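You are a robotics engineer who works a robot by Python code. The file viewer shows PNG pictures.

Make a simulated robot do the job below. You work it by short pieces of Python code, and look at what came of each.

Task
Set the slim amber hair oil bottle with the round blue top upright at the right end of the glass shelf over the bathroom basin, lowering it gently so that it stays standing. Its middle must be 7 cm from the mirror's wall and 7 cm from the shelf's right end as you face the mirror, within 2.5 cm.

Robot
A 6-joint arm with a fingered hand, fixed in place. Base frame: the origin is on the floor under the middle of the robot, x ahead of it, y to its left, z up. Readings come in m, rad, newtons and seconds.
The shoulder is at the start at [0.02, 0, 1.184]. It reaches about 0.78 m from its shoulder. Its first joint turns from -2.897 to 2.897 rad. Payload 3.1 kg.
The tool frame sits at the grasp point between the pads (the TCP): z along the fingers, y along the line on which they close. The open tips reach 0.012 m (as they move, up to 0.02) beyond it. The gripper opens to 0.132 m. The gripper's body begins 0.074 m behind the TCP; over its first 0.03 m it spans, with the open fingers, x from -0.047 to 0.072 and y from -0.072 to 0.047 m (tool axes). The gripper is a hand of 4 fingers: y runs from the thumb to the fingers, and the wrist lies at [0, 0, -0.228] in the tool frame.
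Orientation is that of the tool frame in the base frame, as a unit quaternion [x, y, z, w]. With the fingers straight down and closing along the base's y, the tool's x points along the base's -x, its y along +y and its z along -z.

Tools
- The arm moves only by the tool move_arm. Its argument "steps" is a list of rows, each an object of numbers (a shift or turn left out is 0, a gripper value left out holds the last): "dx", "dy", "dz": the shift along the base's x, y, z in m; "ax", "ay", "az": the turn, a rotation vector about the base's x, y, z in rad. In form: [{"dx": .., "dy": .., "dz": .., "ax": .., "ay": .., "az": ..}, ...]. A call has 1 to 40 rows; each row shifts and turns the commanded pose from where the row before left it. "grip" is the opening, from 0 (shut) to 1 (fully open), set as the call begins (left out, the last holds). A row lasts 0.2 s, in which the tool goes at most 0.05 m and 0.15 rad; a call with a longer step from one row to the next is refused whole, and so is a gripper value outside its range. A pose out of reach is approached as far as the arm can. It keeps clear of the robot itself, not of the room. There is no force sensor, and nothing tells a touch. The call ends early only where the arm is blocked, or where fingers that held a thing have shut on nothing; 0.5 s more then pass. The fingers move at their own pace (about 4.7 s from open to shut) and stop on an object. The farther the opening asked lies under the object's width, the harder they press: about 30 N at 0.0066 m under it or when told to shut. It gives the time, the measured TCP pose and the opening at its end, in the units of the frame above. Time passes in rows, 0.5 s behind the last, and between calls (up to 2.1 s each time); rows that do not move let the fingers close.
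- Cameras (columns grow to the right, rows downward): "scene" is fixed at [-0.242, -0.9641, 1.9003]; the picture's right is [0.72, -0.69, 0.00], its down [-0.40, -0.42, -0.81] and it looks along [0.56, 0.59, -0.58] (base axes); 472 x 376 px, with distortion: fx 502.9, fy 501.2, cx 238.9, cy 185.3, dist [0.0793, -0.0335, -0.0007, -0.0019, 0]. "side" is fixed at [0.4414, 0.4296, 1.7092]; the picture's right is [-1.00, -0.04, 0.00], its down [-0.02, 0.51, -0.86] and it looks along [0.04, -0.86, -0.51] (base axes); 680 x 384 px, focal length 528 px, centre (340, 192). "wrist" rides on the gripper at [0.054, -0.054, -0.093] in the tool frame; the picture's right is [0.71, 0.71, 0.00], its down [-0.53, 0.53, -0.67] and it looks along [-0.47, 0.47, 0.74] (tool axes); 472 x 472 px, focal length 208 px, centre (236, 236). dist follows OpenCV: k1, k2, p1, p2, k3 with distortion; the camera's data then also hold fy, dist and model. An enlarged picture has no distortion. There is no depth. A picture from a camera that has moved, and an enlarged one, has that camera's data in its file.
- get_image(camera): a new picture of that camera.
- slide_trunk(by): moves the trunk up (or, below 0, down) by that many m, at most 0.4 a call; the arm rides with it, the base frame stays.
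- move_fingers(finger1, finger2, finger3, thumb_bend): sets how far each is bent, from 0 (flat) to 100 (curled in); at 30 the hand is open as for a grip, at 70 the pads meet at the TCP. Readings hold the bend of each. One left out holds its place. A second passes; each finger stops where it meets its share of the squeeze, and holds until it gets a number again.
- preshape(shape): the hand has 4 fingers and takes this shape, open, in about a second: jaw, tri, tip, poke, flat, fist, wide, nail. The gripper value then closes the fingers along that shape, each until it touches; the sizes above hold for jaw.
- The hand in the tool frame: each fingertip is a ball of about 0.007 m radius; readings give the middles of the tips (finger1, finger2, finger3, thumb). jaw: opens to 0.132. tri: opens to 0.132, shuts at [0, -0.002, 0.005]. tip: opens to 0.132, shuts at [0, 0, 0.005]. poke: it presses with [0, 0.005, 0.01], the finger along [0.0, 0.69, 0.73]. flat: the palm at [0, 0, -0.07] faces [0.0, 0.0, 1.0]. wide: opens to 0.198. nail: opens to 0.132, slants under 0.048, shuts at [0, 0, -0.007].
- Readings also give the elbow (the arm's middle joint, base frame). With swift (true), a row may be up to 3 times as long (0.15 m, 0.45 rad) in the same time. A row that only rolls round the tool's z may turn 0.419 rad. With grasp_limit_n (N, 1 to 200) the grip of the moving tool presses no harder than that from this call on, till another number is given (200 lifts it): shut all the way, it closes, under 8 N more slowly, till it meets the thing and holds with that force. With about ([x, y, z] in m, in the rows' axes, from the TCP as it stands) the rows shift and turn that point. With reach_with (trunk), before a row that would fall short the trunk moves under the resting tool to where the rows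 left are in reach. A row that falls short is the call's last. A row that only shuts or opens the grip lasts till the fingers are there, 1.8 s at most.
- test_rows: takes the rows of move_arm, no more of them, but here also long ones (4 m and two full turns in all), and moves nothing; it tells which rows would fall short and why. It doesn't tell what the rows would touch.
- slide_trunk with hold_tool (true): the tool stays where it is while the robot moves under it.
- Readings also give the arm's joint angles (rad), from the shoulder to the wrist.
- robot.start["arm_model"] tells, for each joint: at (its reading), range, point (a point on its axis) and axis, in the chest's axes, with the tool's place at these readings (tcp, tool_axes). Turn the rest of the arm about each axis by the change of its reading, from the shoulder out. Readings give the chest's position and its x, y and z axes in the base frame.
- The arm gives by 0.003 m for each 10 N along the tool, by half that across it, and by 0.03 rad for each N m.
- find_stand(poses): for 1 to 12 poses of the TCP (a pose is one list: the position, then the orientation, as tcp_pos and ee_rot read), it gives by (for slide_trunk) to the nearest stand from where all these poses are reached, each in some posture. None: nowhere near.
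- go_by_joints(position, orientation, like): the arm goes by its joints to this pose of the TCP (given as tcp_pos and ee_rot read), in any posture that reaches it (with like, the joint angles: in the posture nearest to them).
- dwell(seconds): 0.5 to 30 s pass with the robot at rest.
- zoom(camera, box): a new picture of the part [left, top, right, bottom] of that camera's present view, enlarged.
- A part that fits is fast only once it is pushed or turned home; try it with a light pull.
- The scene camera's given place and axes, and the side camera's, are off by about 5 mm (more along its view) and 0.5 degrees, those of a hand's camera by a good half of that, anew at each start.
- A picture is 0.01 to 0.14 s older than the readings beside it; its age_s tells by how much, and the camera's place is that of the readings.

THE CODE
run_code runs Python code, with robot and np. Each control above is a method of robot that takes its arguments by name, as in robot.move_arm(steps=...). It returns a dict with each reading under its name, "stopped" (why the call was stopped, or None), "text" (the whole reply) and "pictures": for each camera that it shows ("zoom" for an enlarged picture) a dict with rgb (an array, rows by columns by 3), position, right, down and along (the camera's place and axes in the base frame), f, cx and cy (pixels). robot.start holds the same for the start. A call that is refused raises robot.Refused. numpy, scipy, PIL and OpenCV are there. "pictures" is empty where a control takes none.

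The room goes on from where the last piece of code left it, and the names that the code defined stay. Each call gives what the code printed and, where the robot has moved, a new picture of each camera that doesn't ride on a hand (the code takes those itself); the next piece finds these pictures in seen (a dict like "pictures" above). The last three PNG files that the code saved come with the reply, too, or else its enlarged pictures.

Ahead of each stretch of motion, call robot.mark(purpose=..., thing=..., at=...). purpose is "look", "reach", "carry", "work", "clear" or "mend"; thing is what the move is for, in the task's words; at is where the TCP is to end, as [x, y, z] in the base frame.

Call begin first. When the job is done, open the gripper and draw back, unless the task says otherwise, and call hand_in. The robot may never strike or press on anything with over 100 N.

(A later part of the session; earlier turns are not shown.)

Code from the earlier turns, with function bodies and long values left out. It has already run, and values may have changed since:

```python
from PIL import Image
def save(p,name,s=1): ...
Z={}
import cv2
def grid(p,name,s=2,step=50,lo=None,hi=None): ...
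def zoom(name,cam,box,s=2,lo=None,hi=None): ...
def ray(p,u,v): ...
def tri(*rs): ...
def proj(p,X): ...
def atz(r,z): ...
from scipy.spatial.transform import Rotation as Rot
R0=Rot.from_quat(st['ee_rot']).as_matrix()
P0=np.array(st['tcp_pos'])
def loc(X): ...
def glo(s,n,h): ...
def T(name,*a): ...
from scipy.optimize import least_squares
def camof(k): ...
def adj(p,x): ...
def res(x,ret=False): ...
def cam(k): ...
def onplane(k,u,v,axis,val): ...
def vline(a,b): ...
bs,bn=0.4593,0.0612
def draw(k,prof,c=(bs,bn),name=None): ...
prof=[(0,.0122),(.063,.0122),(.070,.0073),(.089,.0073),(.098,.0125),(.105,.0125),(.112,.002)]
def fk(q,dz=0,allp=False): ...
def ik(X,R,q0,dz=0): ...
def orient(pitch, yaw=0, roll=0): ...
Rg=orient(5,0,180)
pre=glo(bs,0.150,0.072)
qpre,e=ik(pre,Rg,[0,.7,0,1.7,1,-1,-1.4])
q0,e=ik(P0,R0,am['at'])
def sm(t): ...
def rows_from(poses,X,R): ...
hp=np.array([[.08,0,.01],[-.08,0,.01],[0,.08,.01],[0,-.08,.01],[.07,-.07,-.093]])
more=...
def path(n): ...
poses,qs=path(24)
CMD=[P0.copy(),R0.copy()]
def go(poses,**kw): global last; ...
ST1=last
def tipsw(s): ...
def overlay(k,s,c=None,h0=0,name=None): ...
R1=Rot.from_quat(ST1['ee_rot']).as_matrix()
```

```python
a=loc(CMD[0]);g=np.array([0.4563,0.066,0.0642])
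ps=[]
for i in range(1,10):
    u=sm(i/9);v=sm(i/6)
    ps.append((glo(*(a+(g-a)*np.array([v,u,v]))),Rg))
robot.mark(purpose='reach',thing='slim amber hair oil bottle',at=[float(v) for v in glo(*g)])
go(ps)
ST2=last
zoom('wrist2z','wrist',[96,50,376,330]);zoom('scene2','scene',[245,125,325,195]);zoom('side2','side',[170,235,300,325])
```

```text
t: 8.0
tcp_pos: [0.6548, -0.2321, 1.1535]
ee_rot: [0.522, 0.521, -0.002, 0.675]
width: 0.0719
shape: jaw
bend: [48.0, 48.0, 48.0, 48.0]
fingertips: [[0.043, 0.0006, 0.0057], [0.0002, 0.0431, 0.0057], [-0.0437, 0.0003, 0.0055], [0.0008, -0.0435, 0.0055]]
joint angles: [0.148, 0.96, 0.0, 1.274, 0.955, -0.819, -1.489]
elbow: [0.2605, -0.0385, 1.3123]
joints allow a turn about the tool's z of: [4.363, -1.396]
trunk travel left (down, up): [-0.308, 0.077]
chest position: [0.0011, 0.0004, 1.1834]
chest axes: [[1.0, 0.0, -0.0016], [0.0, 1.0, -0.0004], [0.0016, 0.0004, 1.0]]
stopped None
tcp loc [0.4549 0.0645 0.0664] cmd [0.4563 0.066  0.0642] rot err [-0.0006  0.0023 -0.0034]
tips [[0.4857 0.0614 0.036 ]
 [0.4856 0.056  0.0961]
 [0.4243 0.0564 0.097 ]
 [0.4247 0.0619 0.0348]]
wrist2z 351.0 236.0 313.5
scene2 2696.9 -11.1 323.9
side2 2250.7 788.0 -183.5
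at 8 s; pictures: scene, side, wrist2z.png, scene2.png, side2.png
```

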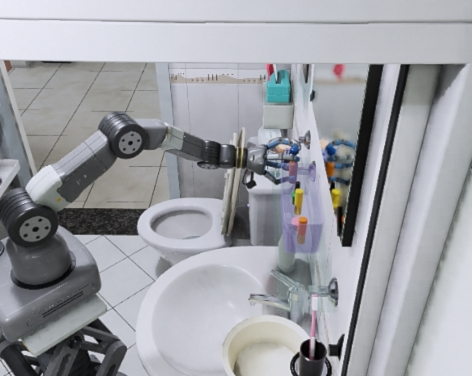

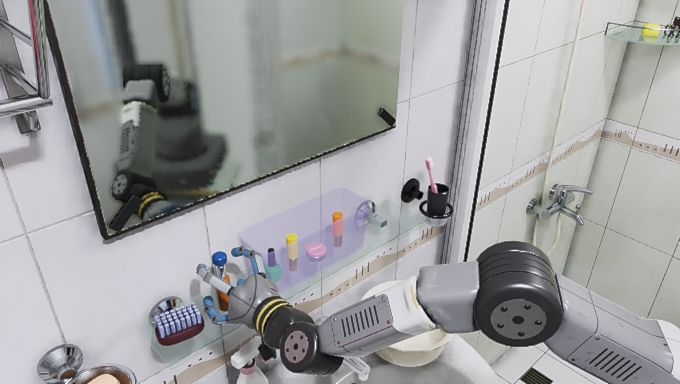

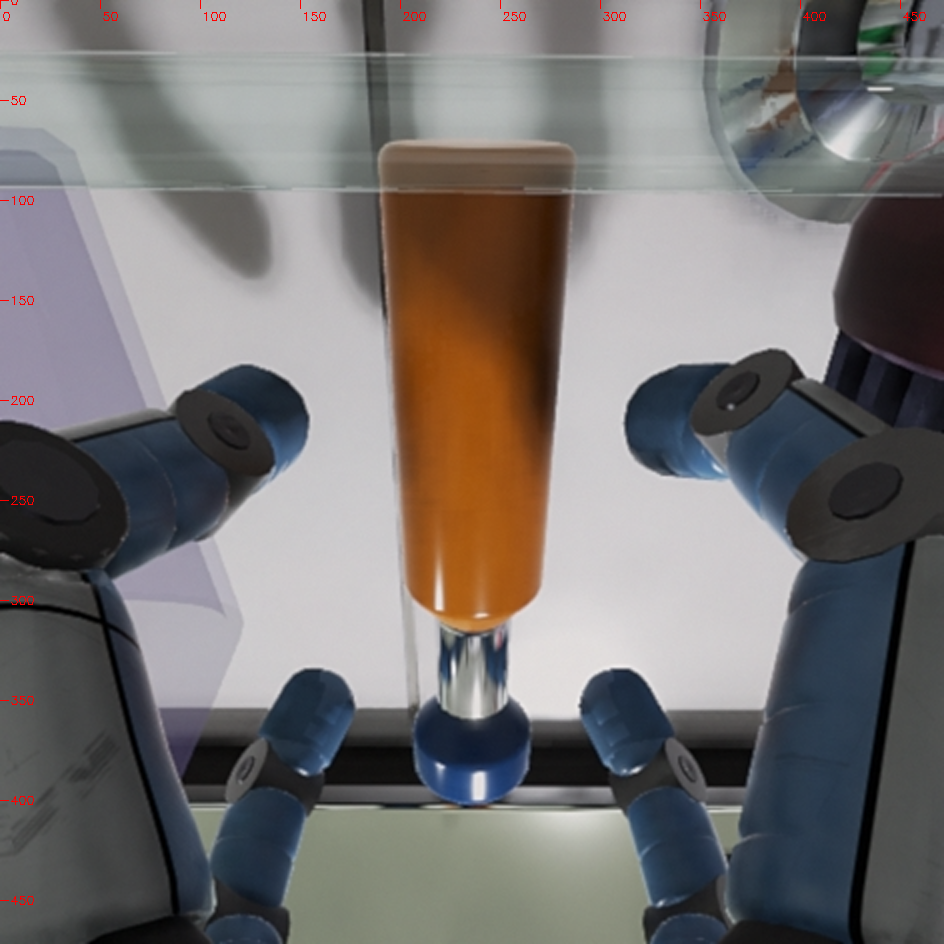

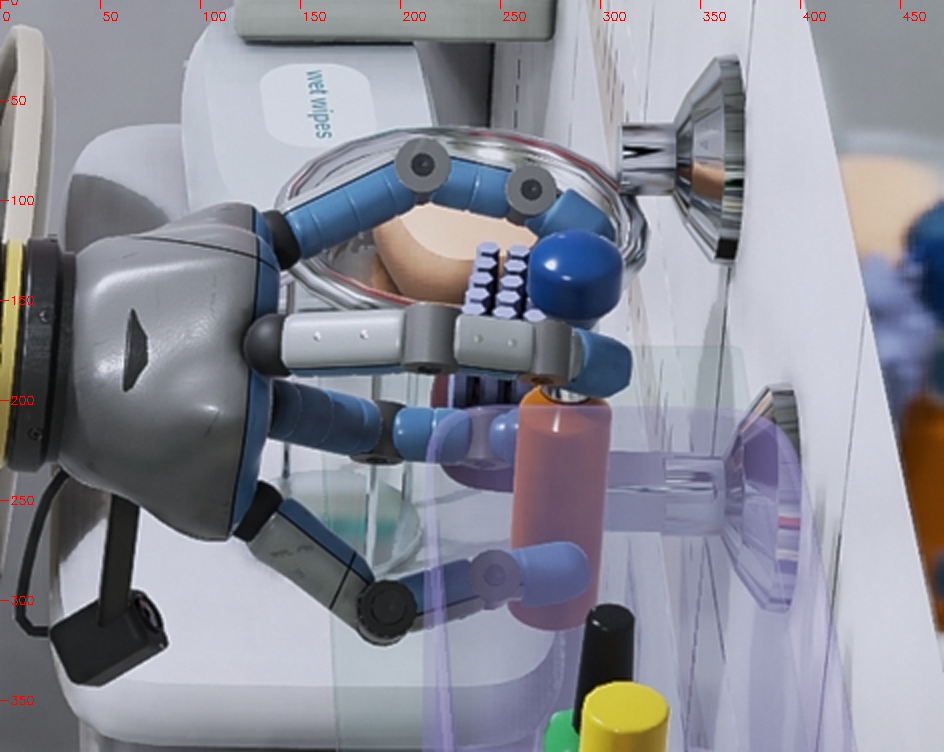

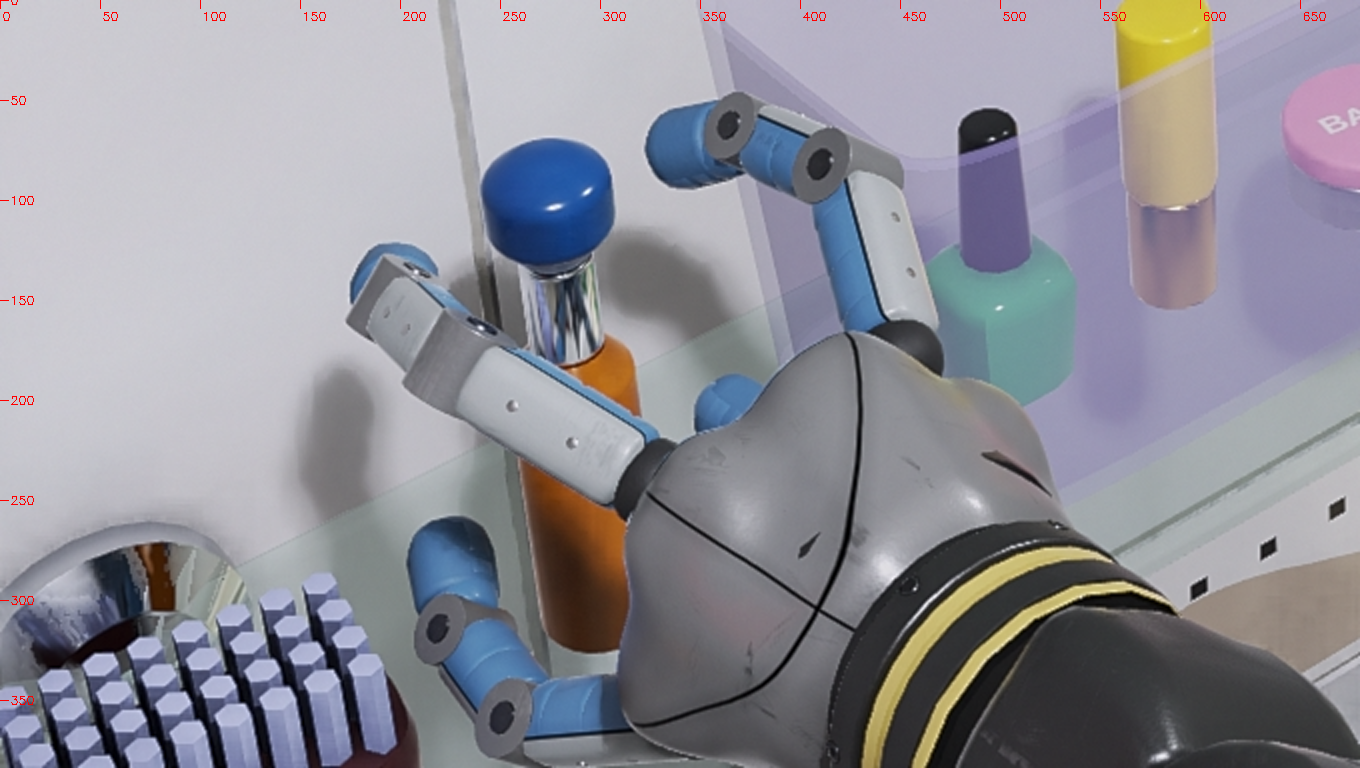

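```python
g=g+[0.001,0,-0.001]
robot.mark(purpose='reach',thing='slim amber hair oil bottle',at=[float(v) for v in glo(*g)])
go([(glo(*g),Rg)]*11,grip=0.0,grasp_limit_n=7)
ST3=last
zoom('wrist3z','wrist',[96,50,376,330]);zoom('scene3','scene',[245,125,325,195]);zoom('side3','side',[170,235,300,325])
```

```text
t: 10.6
tcp_pos: [0.6543, -0.2307, 1.1525]
ee_rot: [0.522, 0.521, -0.002, 0.675]
width: 0.0306
shape: jaw
bend: [60.0, 65.0, 65.0, 59.0]
fingertips: [[0.0248, -0.0009, 0.0039], [0.0004, 0.0161, 0.005], [-0.0153, 0.0002, 0.0049], [-0.0005, -0.0226, 0.0044]]
joint angles: [0.147, 0.963, 0.0, 1.271, 0.955, -0.82, -1.489]
elbow: [0.2641, -0.0384, 1.3151]
joints allow a turn about the tool's z of: [4.363, -1.396]
trunk travel left (down, up): [-0.308, 0.077]
chest position: [0.0008, 0.0005, 1.1835]
chest axes: [[1.0, 0.0, -0.0014], [0.0, 1.0, -0.0005], [0.0014, 0.0005, 1.0]]
stopped None
tcp loc [0.4556 0.0658 0.0654] cmd [0.4573 0.066  0.0632] rot err [-0.0006  0.0023 -0.0034]
tips [[0.4724 0.0635 0.0469]
 [0.4672 0.0598 0.076 ]
 [0.4449 0.06   0.0759]
 [0.4392 0.0629 0.0495]]
wrist3z 351.0 236.0 313.5
scene3 2696.9 -11.1 323.9
side3 2250.7 788.0 -183.5
at 11 s; pictures: scene, side, wrist3z.png, scene3.png, side3.png
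```

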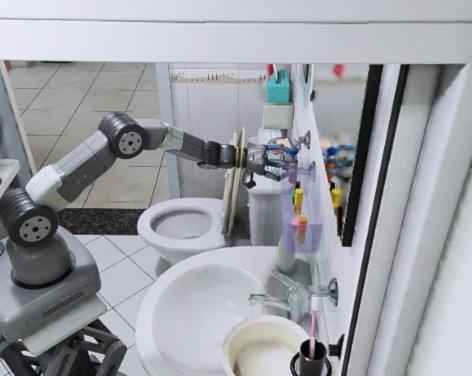

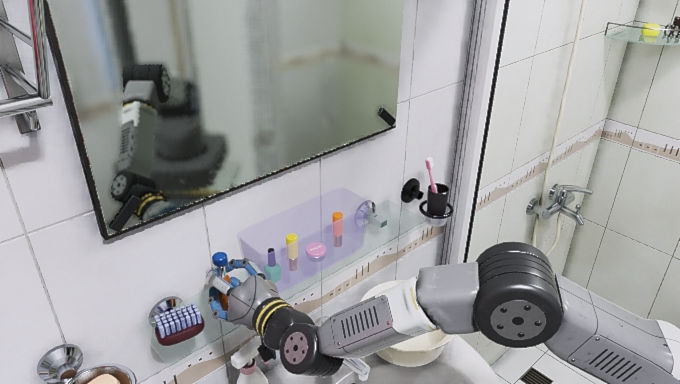

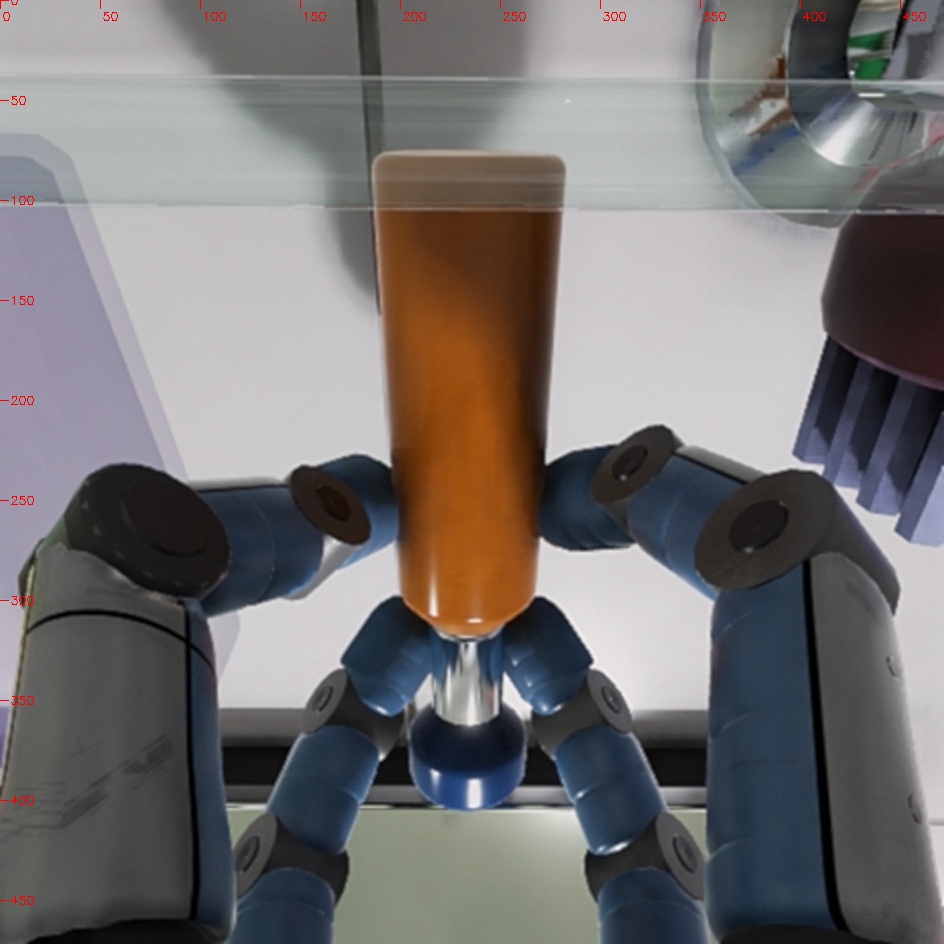

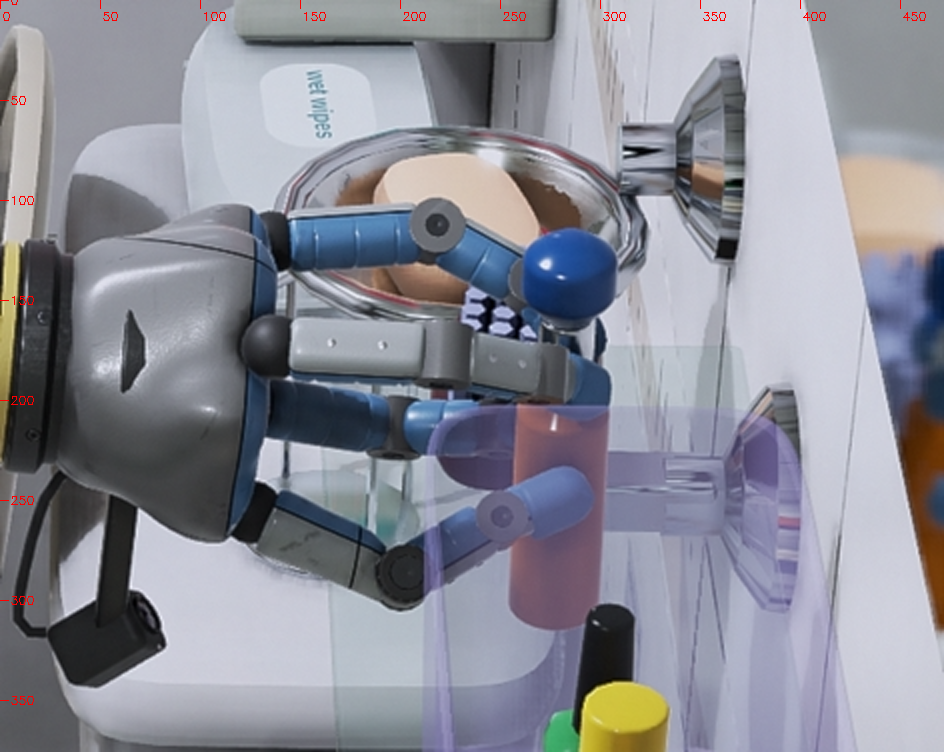

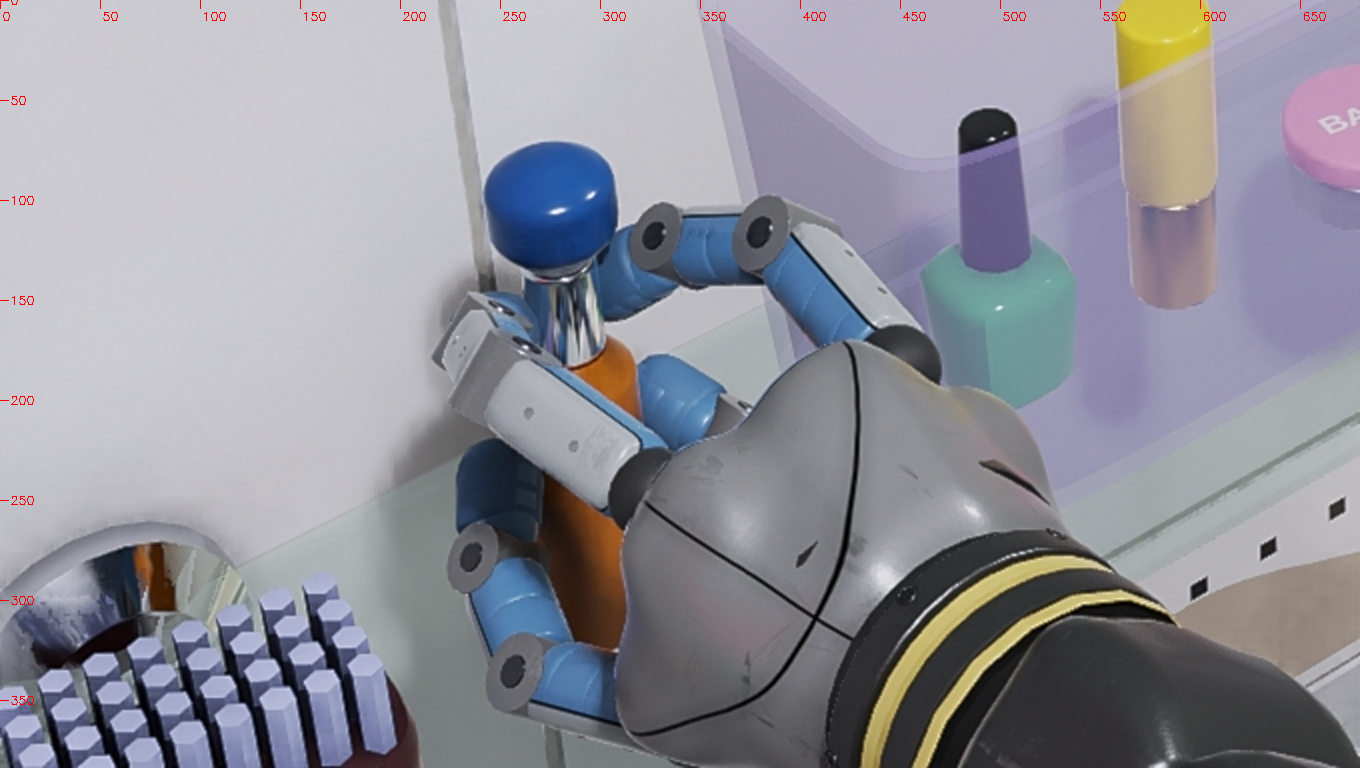

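```python
goal=np.array([0.070-(bs-g[0]),0.0605+(g[1]-bn),g[2]])
print(goal,glo(*goal))
robot.mark(purpose='carry',thing='slim amber hair oil bottle',at=[float(v) for v in glo(*goal)])
go([(glo(g[0],g[1]+0.006*sm(i/5)**2,g[2]+0.02*sm(i/5)),Rg) for i in range(1,6)])
zoom('wrist4z','wrist',[96,50,376,330]);zoom('scene4','scene',[245,125,325,195])
```

```text
[0.068  0.0653 0.0632] [ 0.3805 -0.505   1.1503]
t: 11.9
tcp_pos: [0.6509, -0.2262, 1.1732]
ee_rot: [0.521, 0.522, -0.002, 0.675]
width: 0.0304
shape: jaw
bend: [60.0, 65.0, 65.0, 59.0]
fingertips: [[0.0248, -0.0009, 0.0039], [0.0004, 0.0161, 0.005], [-0.0153, 0.0002, 0.0049], [-0.0005, -0.0226, 0.0044]]
joint angles: [0.136, 0.906, 0.0, 1.299, 0.988, -0.81, -1.529]
elbow: [0.2533, -0.0319, 1.3268]
joints allow a turn about the tool's z of: [4.538, -1.396]
trunk travel left (down, up): [-0.308, 0.077]
chest position: [0.001, 0.0005, 1.1834]
chest axes: [[1.0, 0.0, -0.0016], [0.0, 1.0, -0.0005], [0.0016, 0.0005, 1.0]]
stopped None
tcp loc [0.4563 0.0714 0.0861] cmd [0.4573 0.072  0.0832] rot err [-0.0019  0.0036 -0.0013]
tips [[0.4732 0.0691 0.0676]
 [0.4681 0.0654 0.0967]
 [0.4457 0.0656 0.0966]
 [0.4399 0.0684 0.0702]]
wrist4z 351.0 236.0 313.5
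scene4 2696.9 -11.1 323.9
at 12 s; pictures: scene, side, wrist4z.png, scene4.png
```

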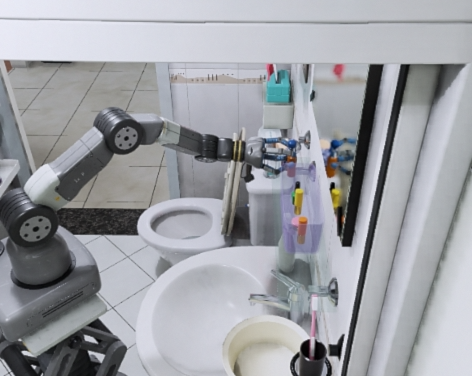

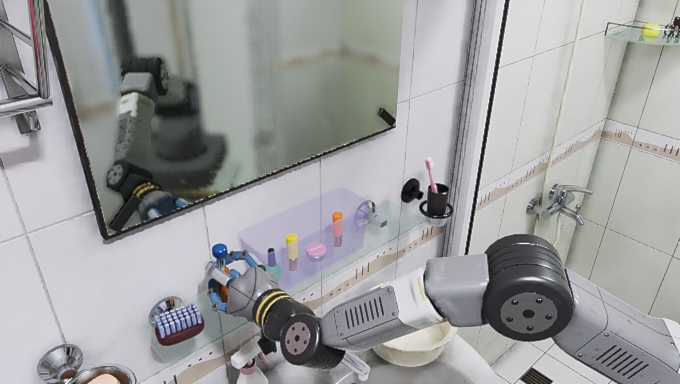

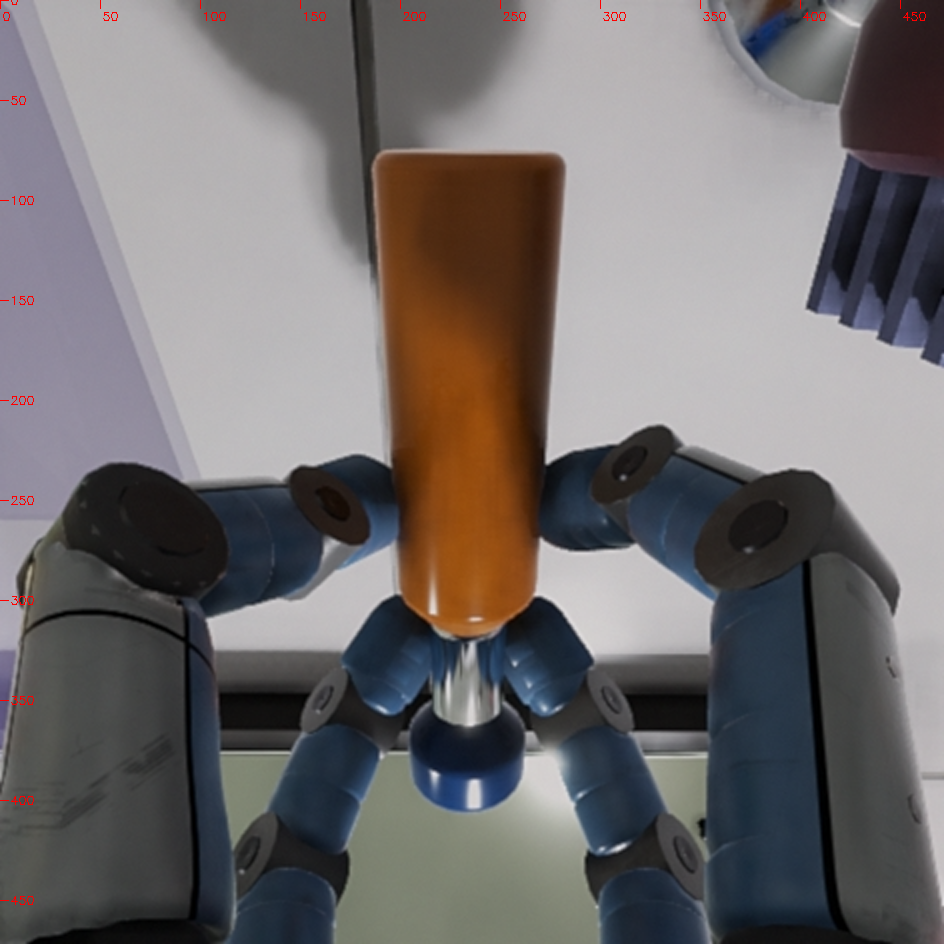

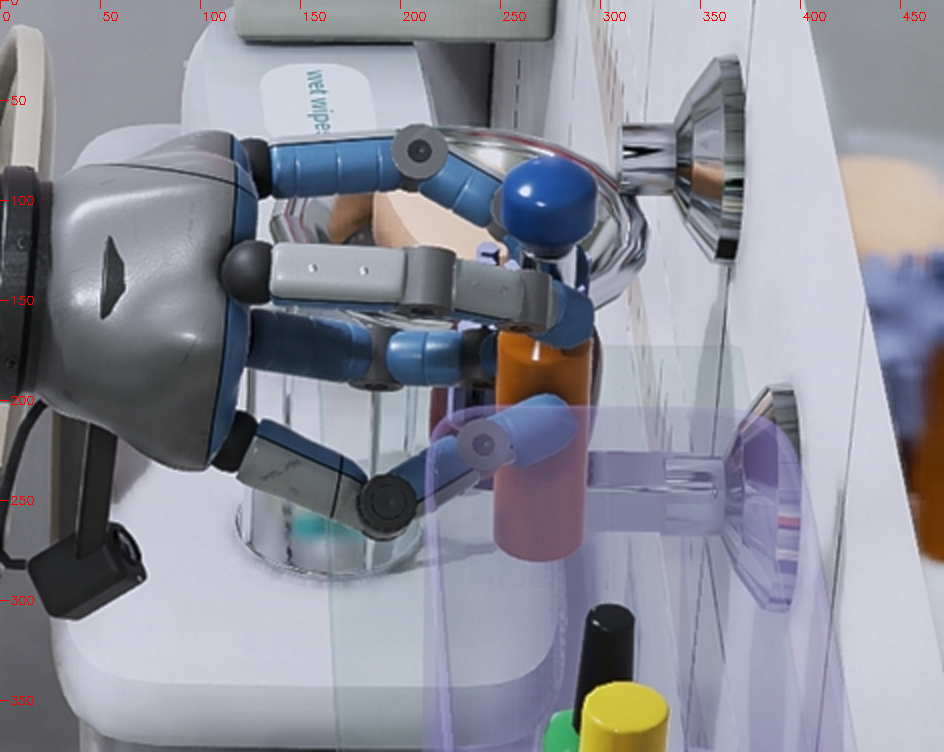

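```python
from scipy.interpolate import BSpline
a=loc(CMD[0])
cp=np.array([a,[a[0],0.135,0.095],[0.43,0.158,0.10],[0.27,0.155,0.10],[0.11,0.158,0.10],[goal[0],0.125,0.095],goal+[0,0,0.015]])
sp=BSpline(np.r_[[0]*3,np.linspace(0,1,5),[1]*3],cp,3)(np.linspace(0,1,500))
al=np.r_[0,np.cumsum(np.linalg.norm(np.diff(sp,axis=0),axis=1))]
n=28;pts=np.array([[np.interp(sm(i/n)*al[-1],al,sp[:,k]) for k in range(3)] for i in range(1,n+1)])
def dbin(p): return np.hypot(max(0.16-p[0],p[0]-0.39,0),max(p[1]-0.107,0))
print('min gap to bin',min(dbin(p+[dx,dn,0]) for p in sp for dx,dn in((0,-.017),(.027,-.012),(-.027,-.012),(.045,.03),(-.045,.03))))
ps=[(glo(*p),Rg) for p in pts]
t=robot.test_rows(steps=rows_from(ps,*CMD))['text'];print(t)
if t.startswith('every row'):
    robot.mark(purpose='carry',thing='slim amber hair oil bottle',at=[float(v) for v in glo(*goal)])
    go(ps);ST5=last
    zoom('wrist5z','wrist',[66,0,406,340]);zoom('scene5','scene',[245,235,350,320]);zoom('side5','side',[335,160,465,260])
```

```text
min gap to bin 0.02227599543007782
every row is in reach
fingertips at the last pose, as now bent (base frame): [[0.393, -0.496, 1.149], [0.392, -0.502, 1.177], [0.376, -0.518, 1.177], [0.371, -0.52, 1.15]]
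t: 18.7
tcp_pos: [0.3796, -0.5068, 1.1666]
ee_rot: [0.522, 0.522, -0.002, 0.675]
width: 0.0307
shape: jaw
bend: [60.0, 65.0, 65.0, 59.0]
fingertips: [[0.0248, -0.0009, 0.0039], [0.0004, 0.0161, 0.005], [-0.0153, 0.0002, 0.0049], [-0.0001, -0.0237, 0.0043]]
joint angles: [1.047, 0.688, 0.0, 1.765, -0.354, -0.822, -0.564]
elbow: [0.1197, -0.1736, 1.3719]
joints allow a turn about the tool's z of: [3.491, -2.443]
trunk travel left (down, up): [-0.308, 0.077]
chest position: [0.0021, -0.0002, 1.1834]
chest axes: [[1.0, 0.0, -0.0008], [0.0, 1.0, 0.0004], [0.0008, -0.0004, 1.0]]
stopped None
tcp loc [0.0661 0.0647 0.0795] cmd [0.068  0.0653 0.0782] rot err [-0.0006  0.0036 -0.0024]
tips [[0.0829 0.0624 0.061 ]
 [0.0778 0.0587 0.0901]
 [0.0554 0.0589 0.09  ]
 [0.0492 0.062  0.0626]]
wrist5z 289.1 236.0 327.6
scene5 2230.3 -23.3 -220.5
side5 2025.7 109.6 122.9
at 19 s; pictures: scene, side, wrist5z.png, scene5.png, side5.png
```

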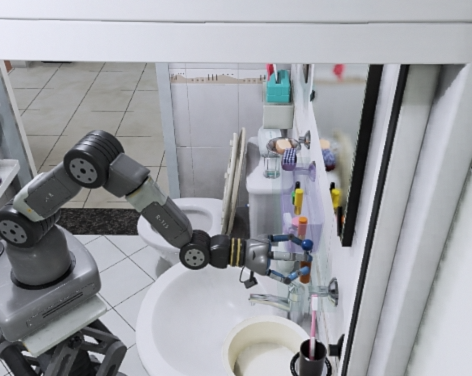

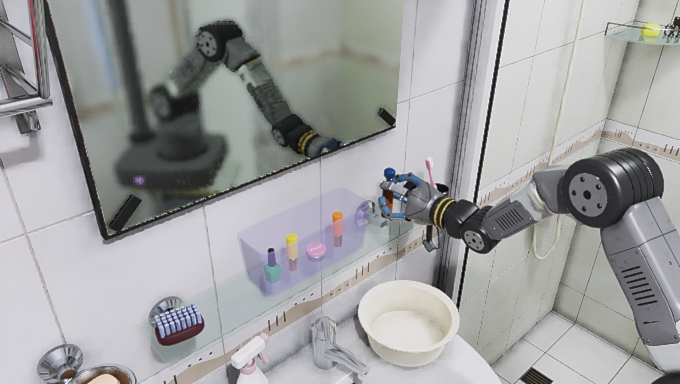

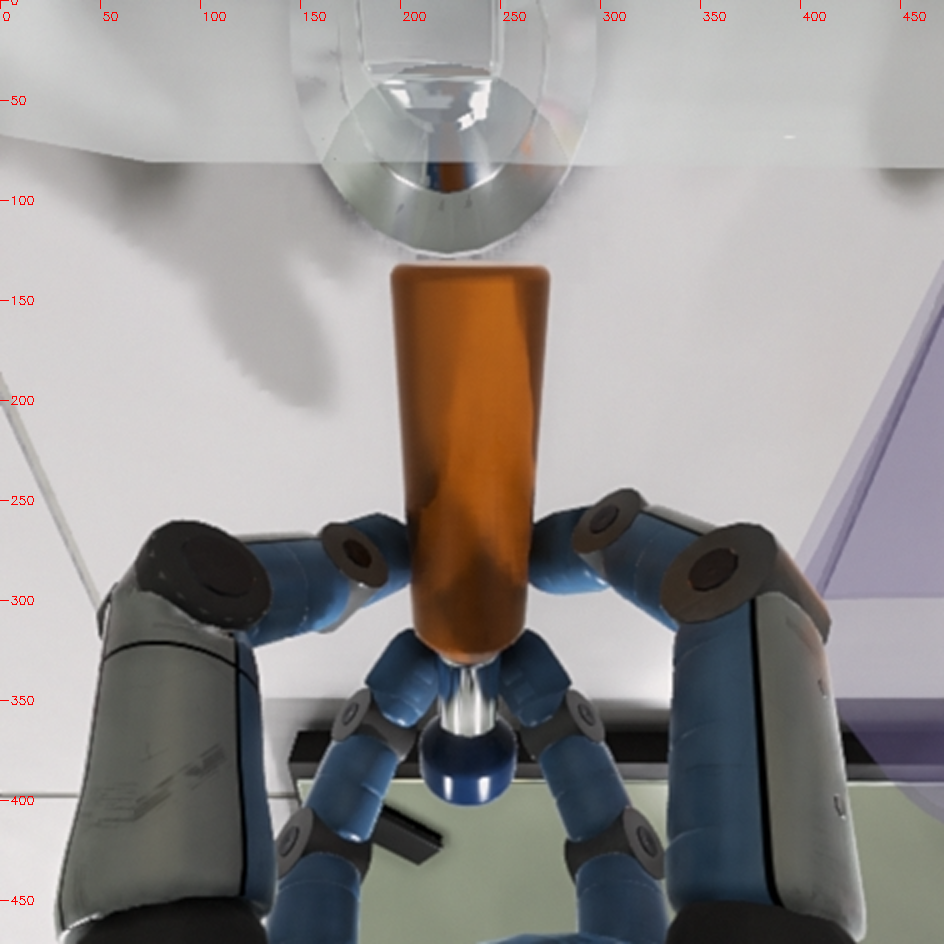

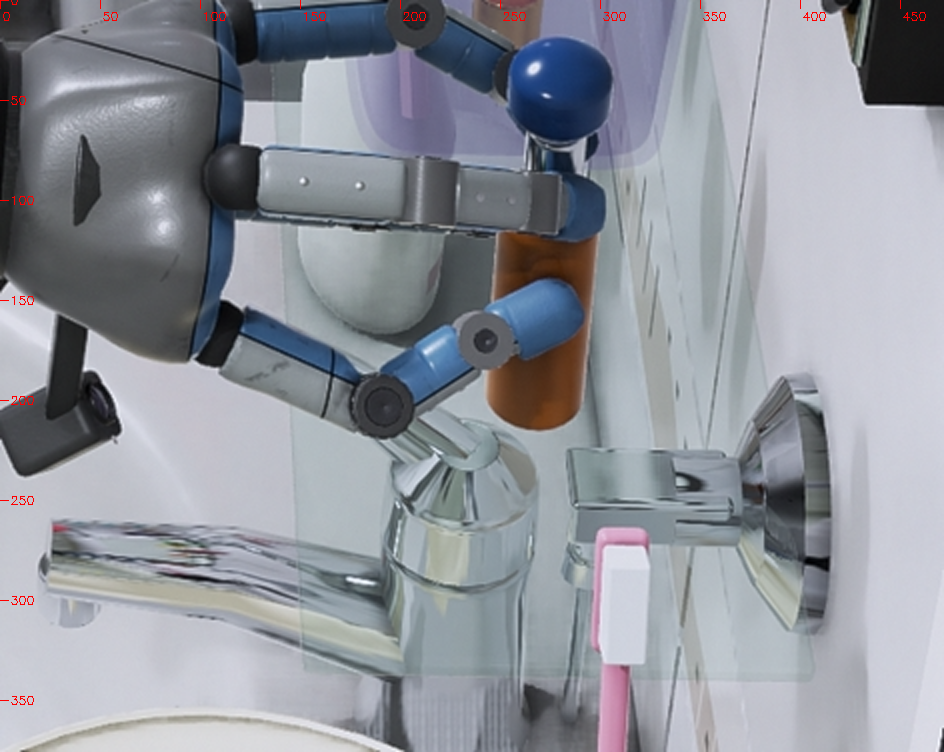

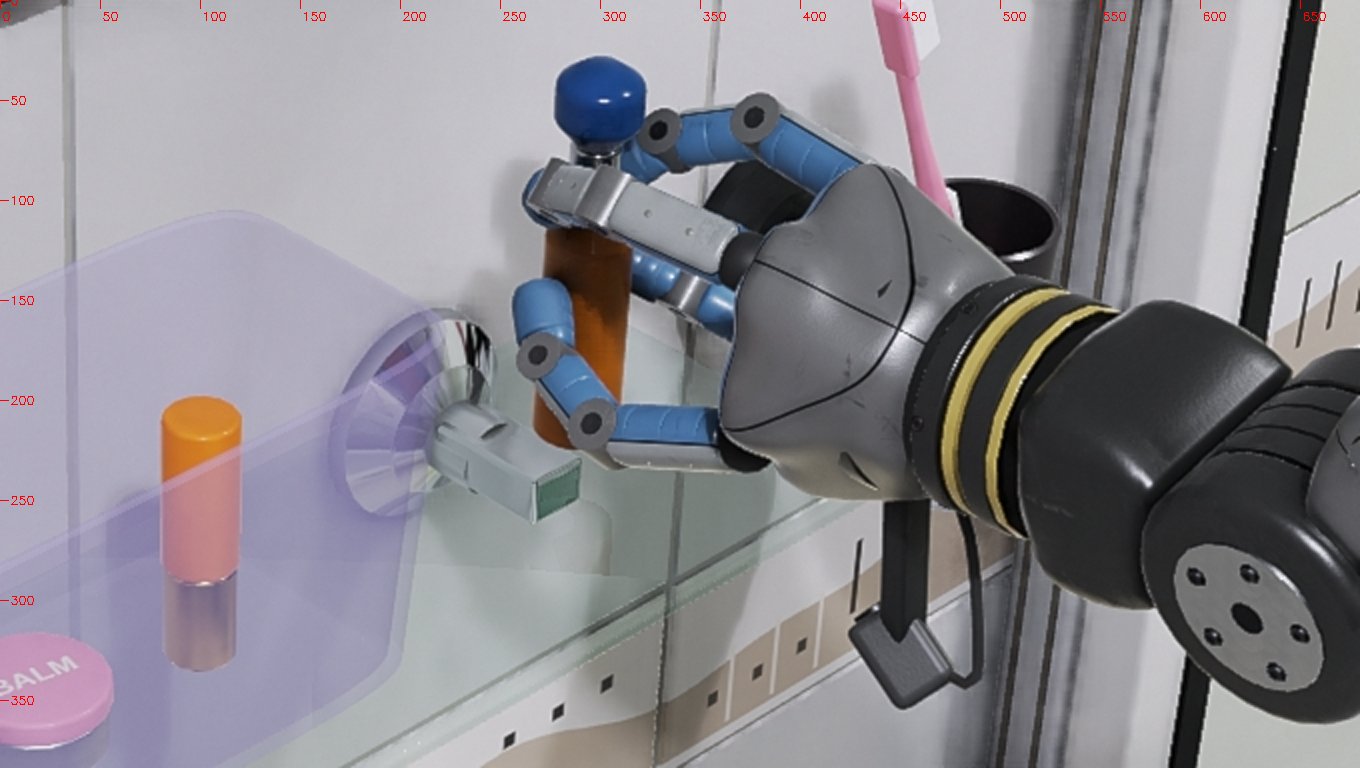

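```python
c=loc(tri(ray(cam('side5'),300,51),ray(cam('scene5'),280.5,45.5))[0]);print('cap',c)
print('base centre via scene',onplane('scene5',266,201,0,c[0]))
print('base rim via scene',onplane('scene5',266,215,0,c[0]-0.0112), 'at start',onplane('scene2',277,314.5,0,bs-0.0112))
zoom('wrist5b','wrist',[96,50,376,330])
overlay('scene5',ST5,(c[0],c[1]),c[2]-0.1016);overlay('side5',ST5,(c[0],c[1]),c[2]-0.1016)
for k in('wrist3z','wrist4z','wrist5b'):
    im=Z[k]['rgb'].astype(int);m=(im[...,0]-im[...,2])>18
    print(k,np.where(m[60:120,235])[0][:1]+60,[ (np.where(m[y,150:320])[0][[0,-1]]+150) for y in(115,200)])
```

```text
cap [0.0682 0.0619 0.1166]
base centre via scene [0.0682 0.061  0.0147]
base rim via scene [0.057  0.062  0.0168] at start [0.4481 0.0613 0.0019]
wrist5b 351.0 236.0 313.5
wrist3z [76] [array([187, 280]), array([194, 271])]
wrist4z [75] [array([187, 280]), array([193, 272])]
wrist5b [74] [array([188, 281]), array([194, 275])]
at 19 s; pictures: wrist5b.png, scene5_o.png, side5_o.png
```

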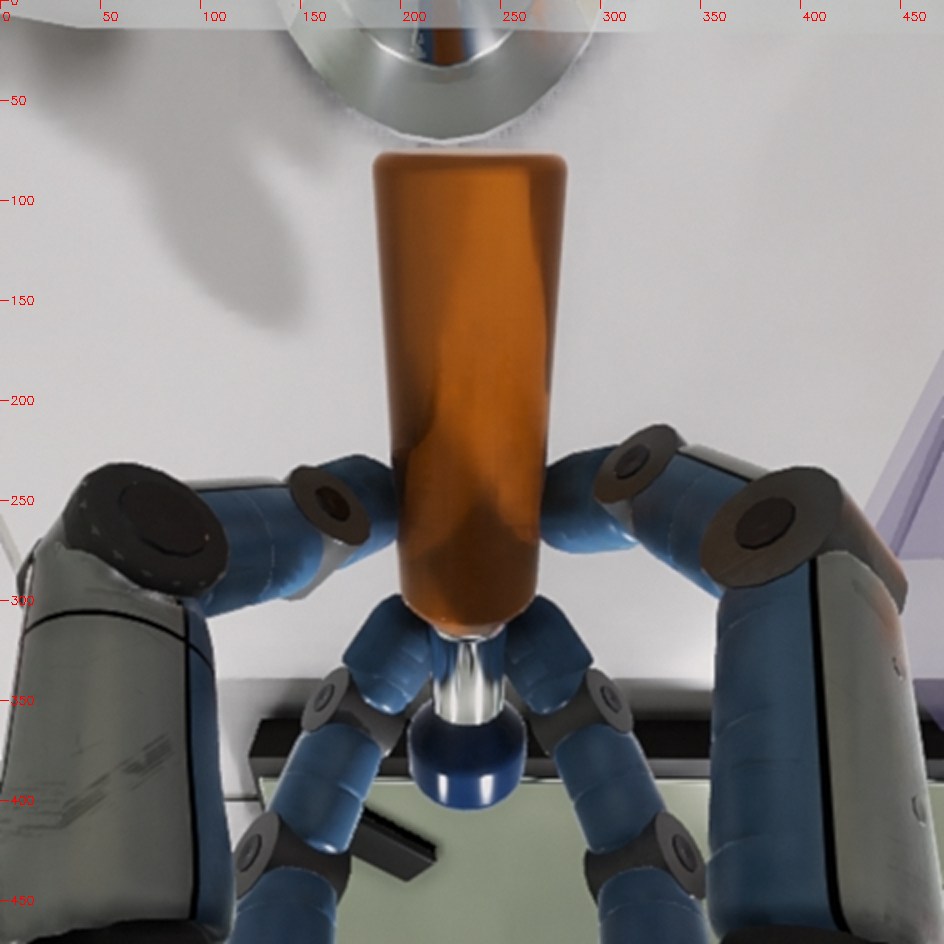

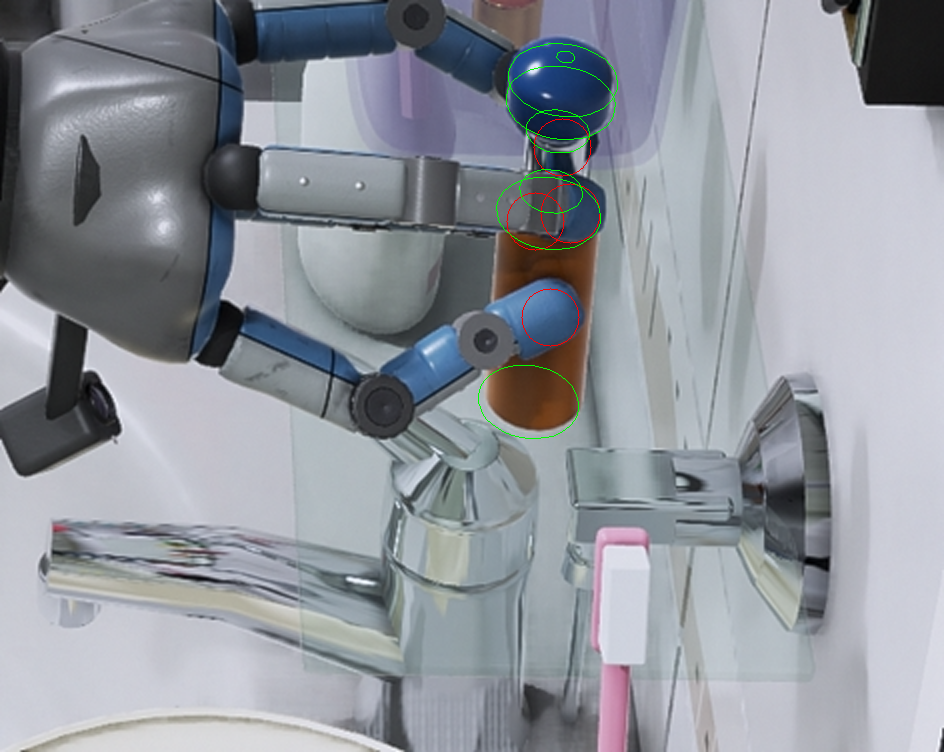

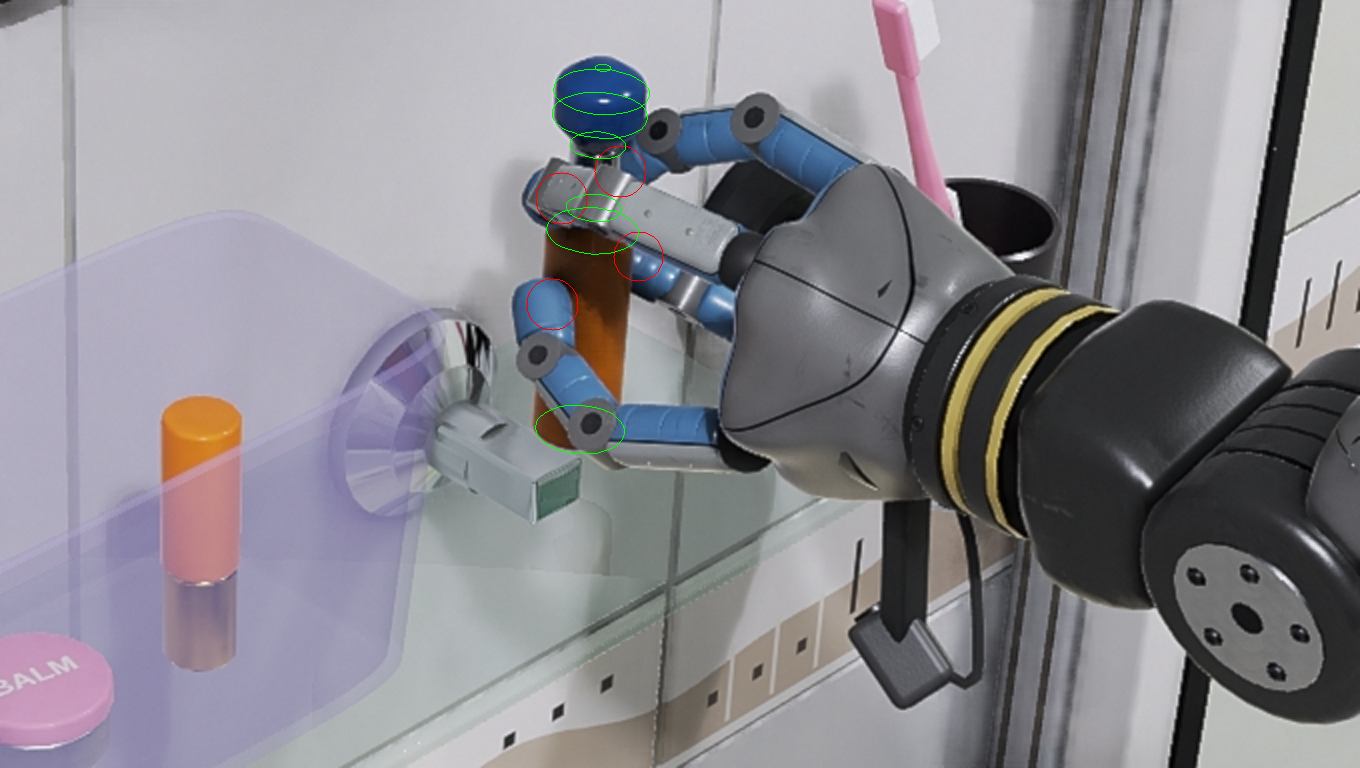

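```python
a=loc(CMD[0]);goal=goal+[0.0015,-0.0005,0]
robot.mark(purpose='carry',thing='slim amber hair oil bottle',at=[float(v) for v in glo(*goal)])
go([(glo(*(a+(goal-a)*np.array([sm(i/5),sm(i/5),sm((i/9)**0.8)]))),Rg) for i in range(1,10)])
ST6=last
zoom('wrist6z','wrist',[96,50,376,330]);zoom('scene6','scene',[245,235,350,320]);zoom('side6','side',[335,160,465,260])
```

```text
t: 21.0
tcp_pos: [0.3813, -0.5051, 1.1513]
ee_rot: [0.522, 0.521, -0.001, 0.676]
width: 0.0308
shape: jaw
bend: [60.0, 65.0, 65.0, 59.0]
fingertips: [[0.0248, -0.0009, 0.0039], [0.0004, 0.0161, 0.005], [-0.0153, 0.0002, 0.0049], [-0.0001, -0.0237, 0.0043]]
joint angles: [1.044, 0.723, 0.0, 1.766, -0.337, -0.859, -0.583]
elbow: [0.123, -0.1816, 1.3643]
joints allow a turn about the tool's z of: [3.491, -2.443]
trunk travel left (down, up): [-0.308, 0.077]
chest position: [0.002, -0.0002, 1.1834]
chest axes: [[1.0, 0.0, -0.0008], [0.0, 1.0, 0.0004], [0.0008, -0.0004, 1.0]]
stopped None
tcp loc [0.0685 0.0647 0.0642] cmd [0.0695 0.0648 0.0632] rot err [-0.0006  0.0002 -0.002 ]
tips [[0.0854 0.0624 0.0458]
 [0.0802 0.0587 0.0748]
 [0.0578 0.0589 0.0747]
 [0.0517 0.0619 0.0472]]
wrist6z 351.0 236.0 313.5
scene6 2230.3 -23.3 -220.5
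side6 2025.7 109.6 122.9
at 21 s; pictures: scene, side, wrist6z.png, scene6.png, side6.png
```

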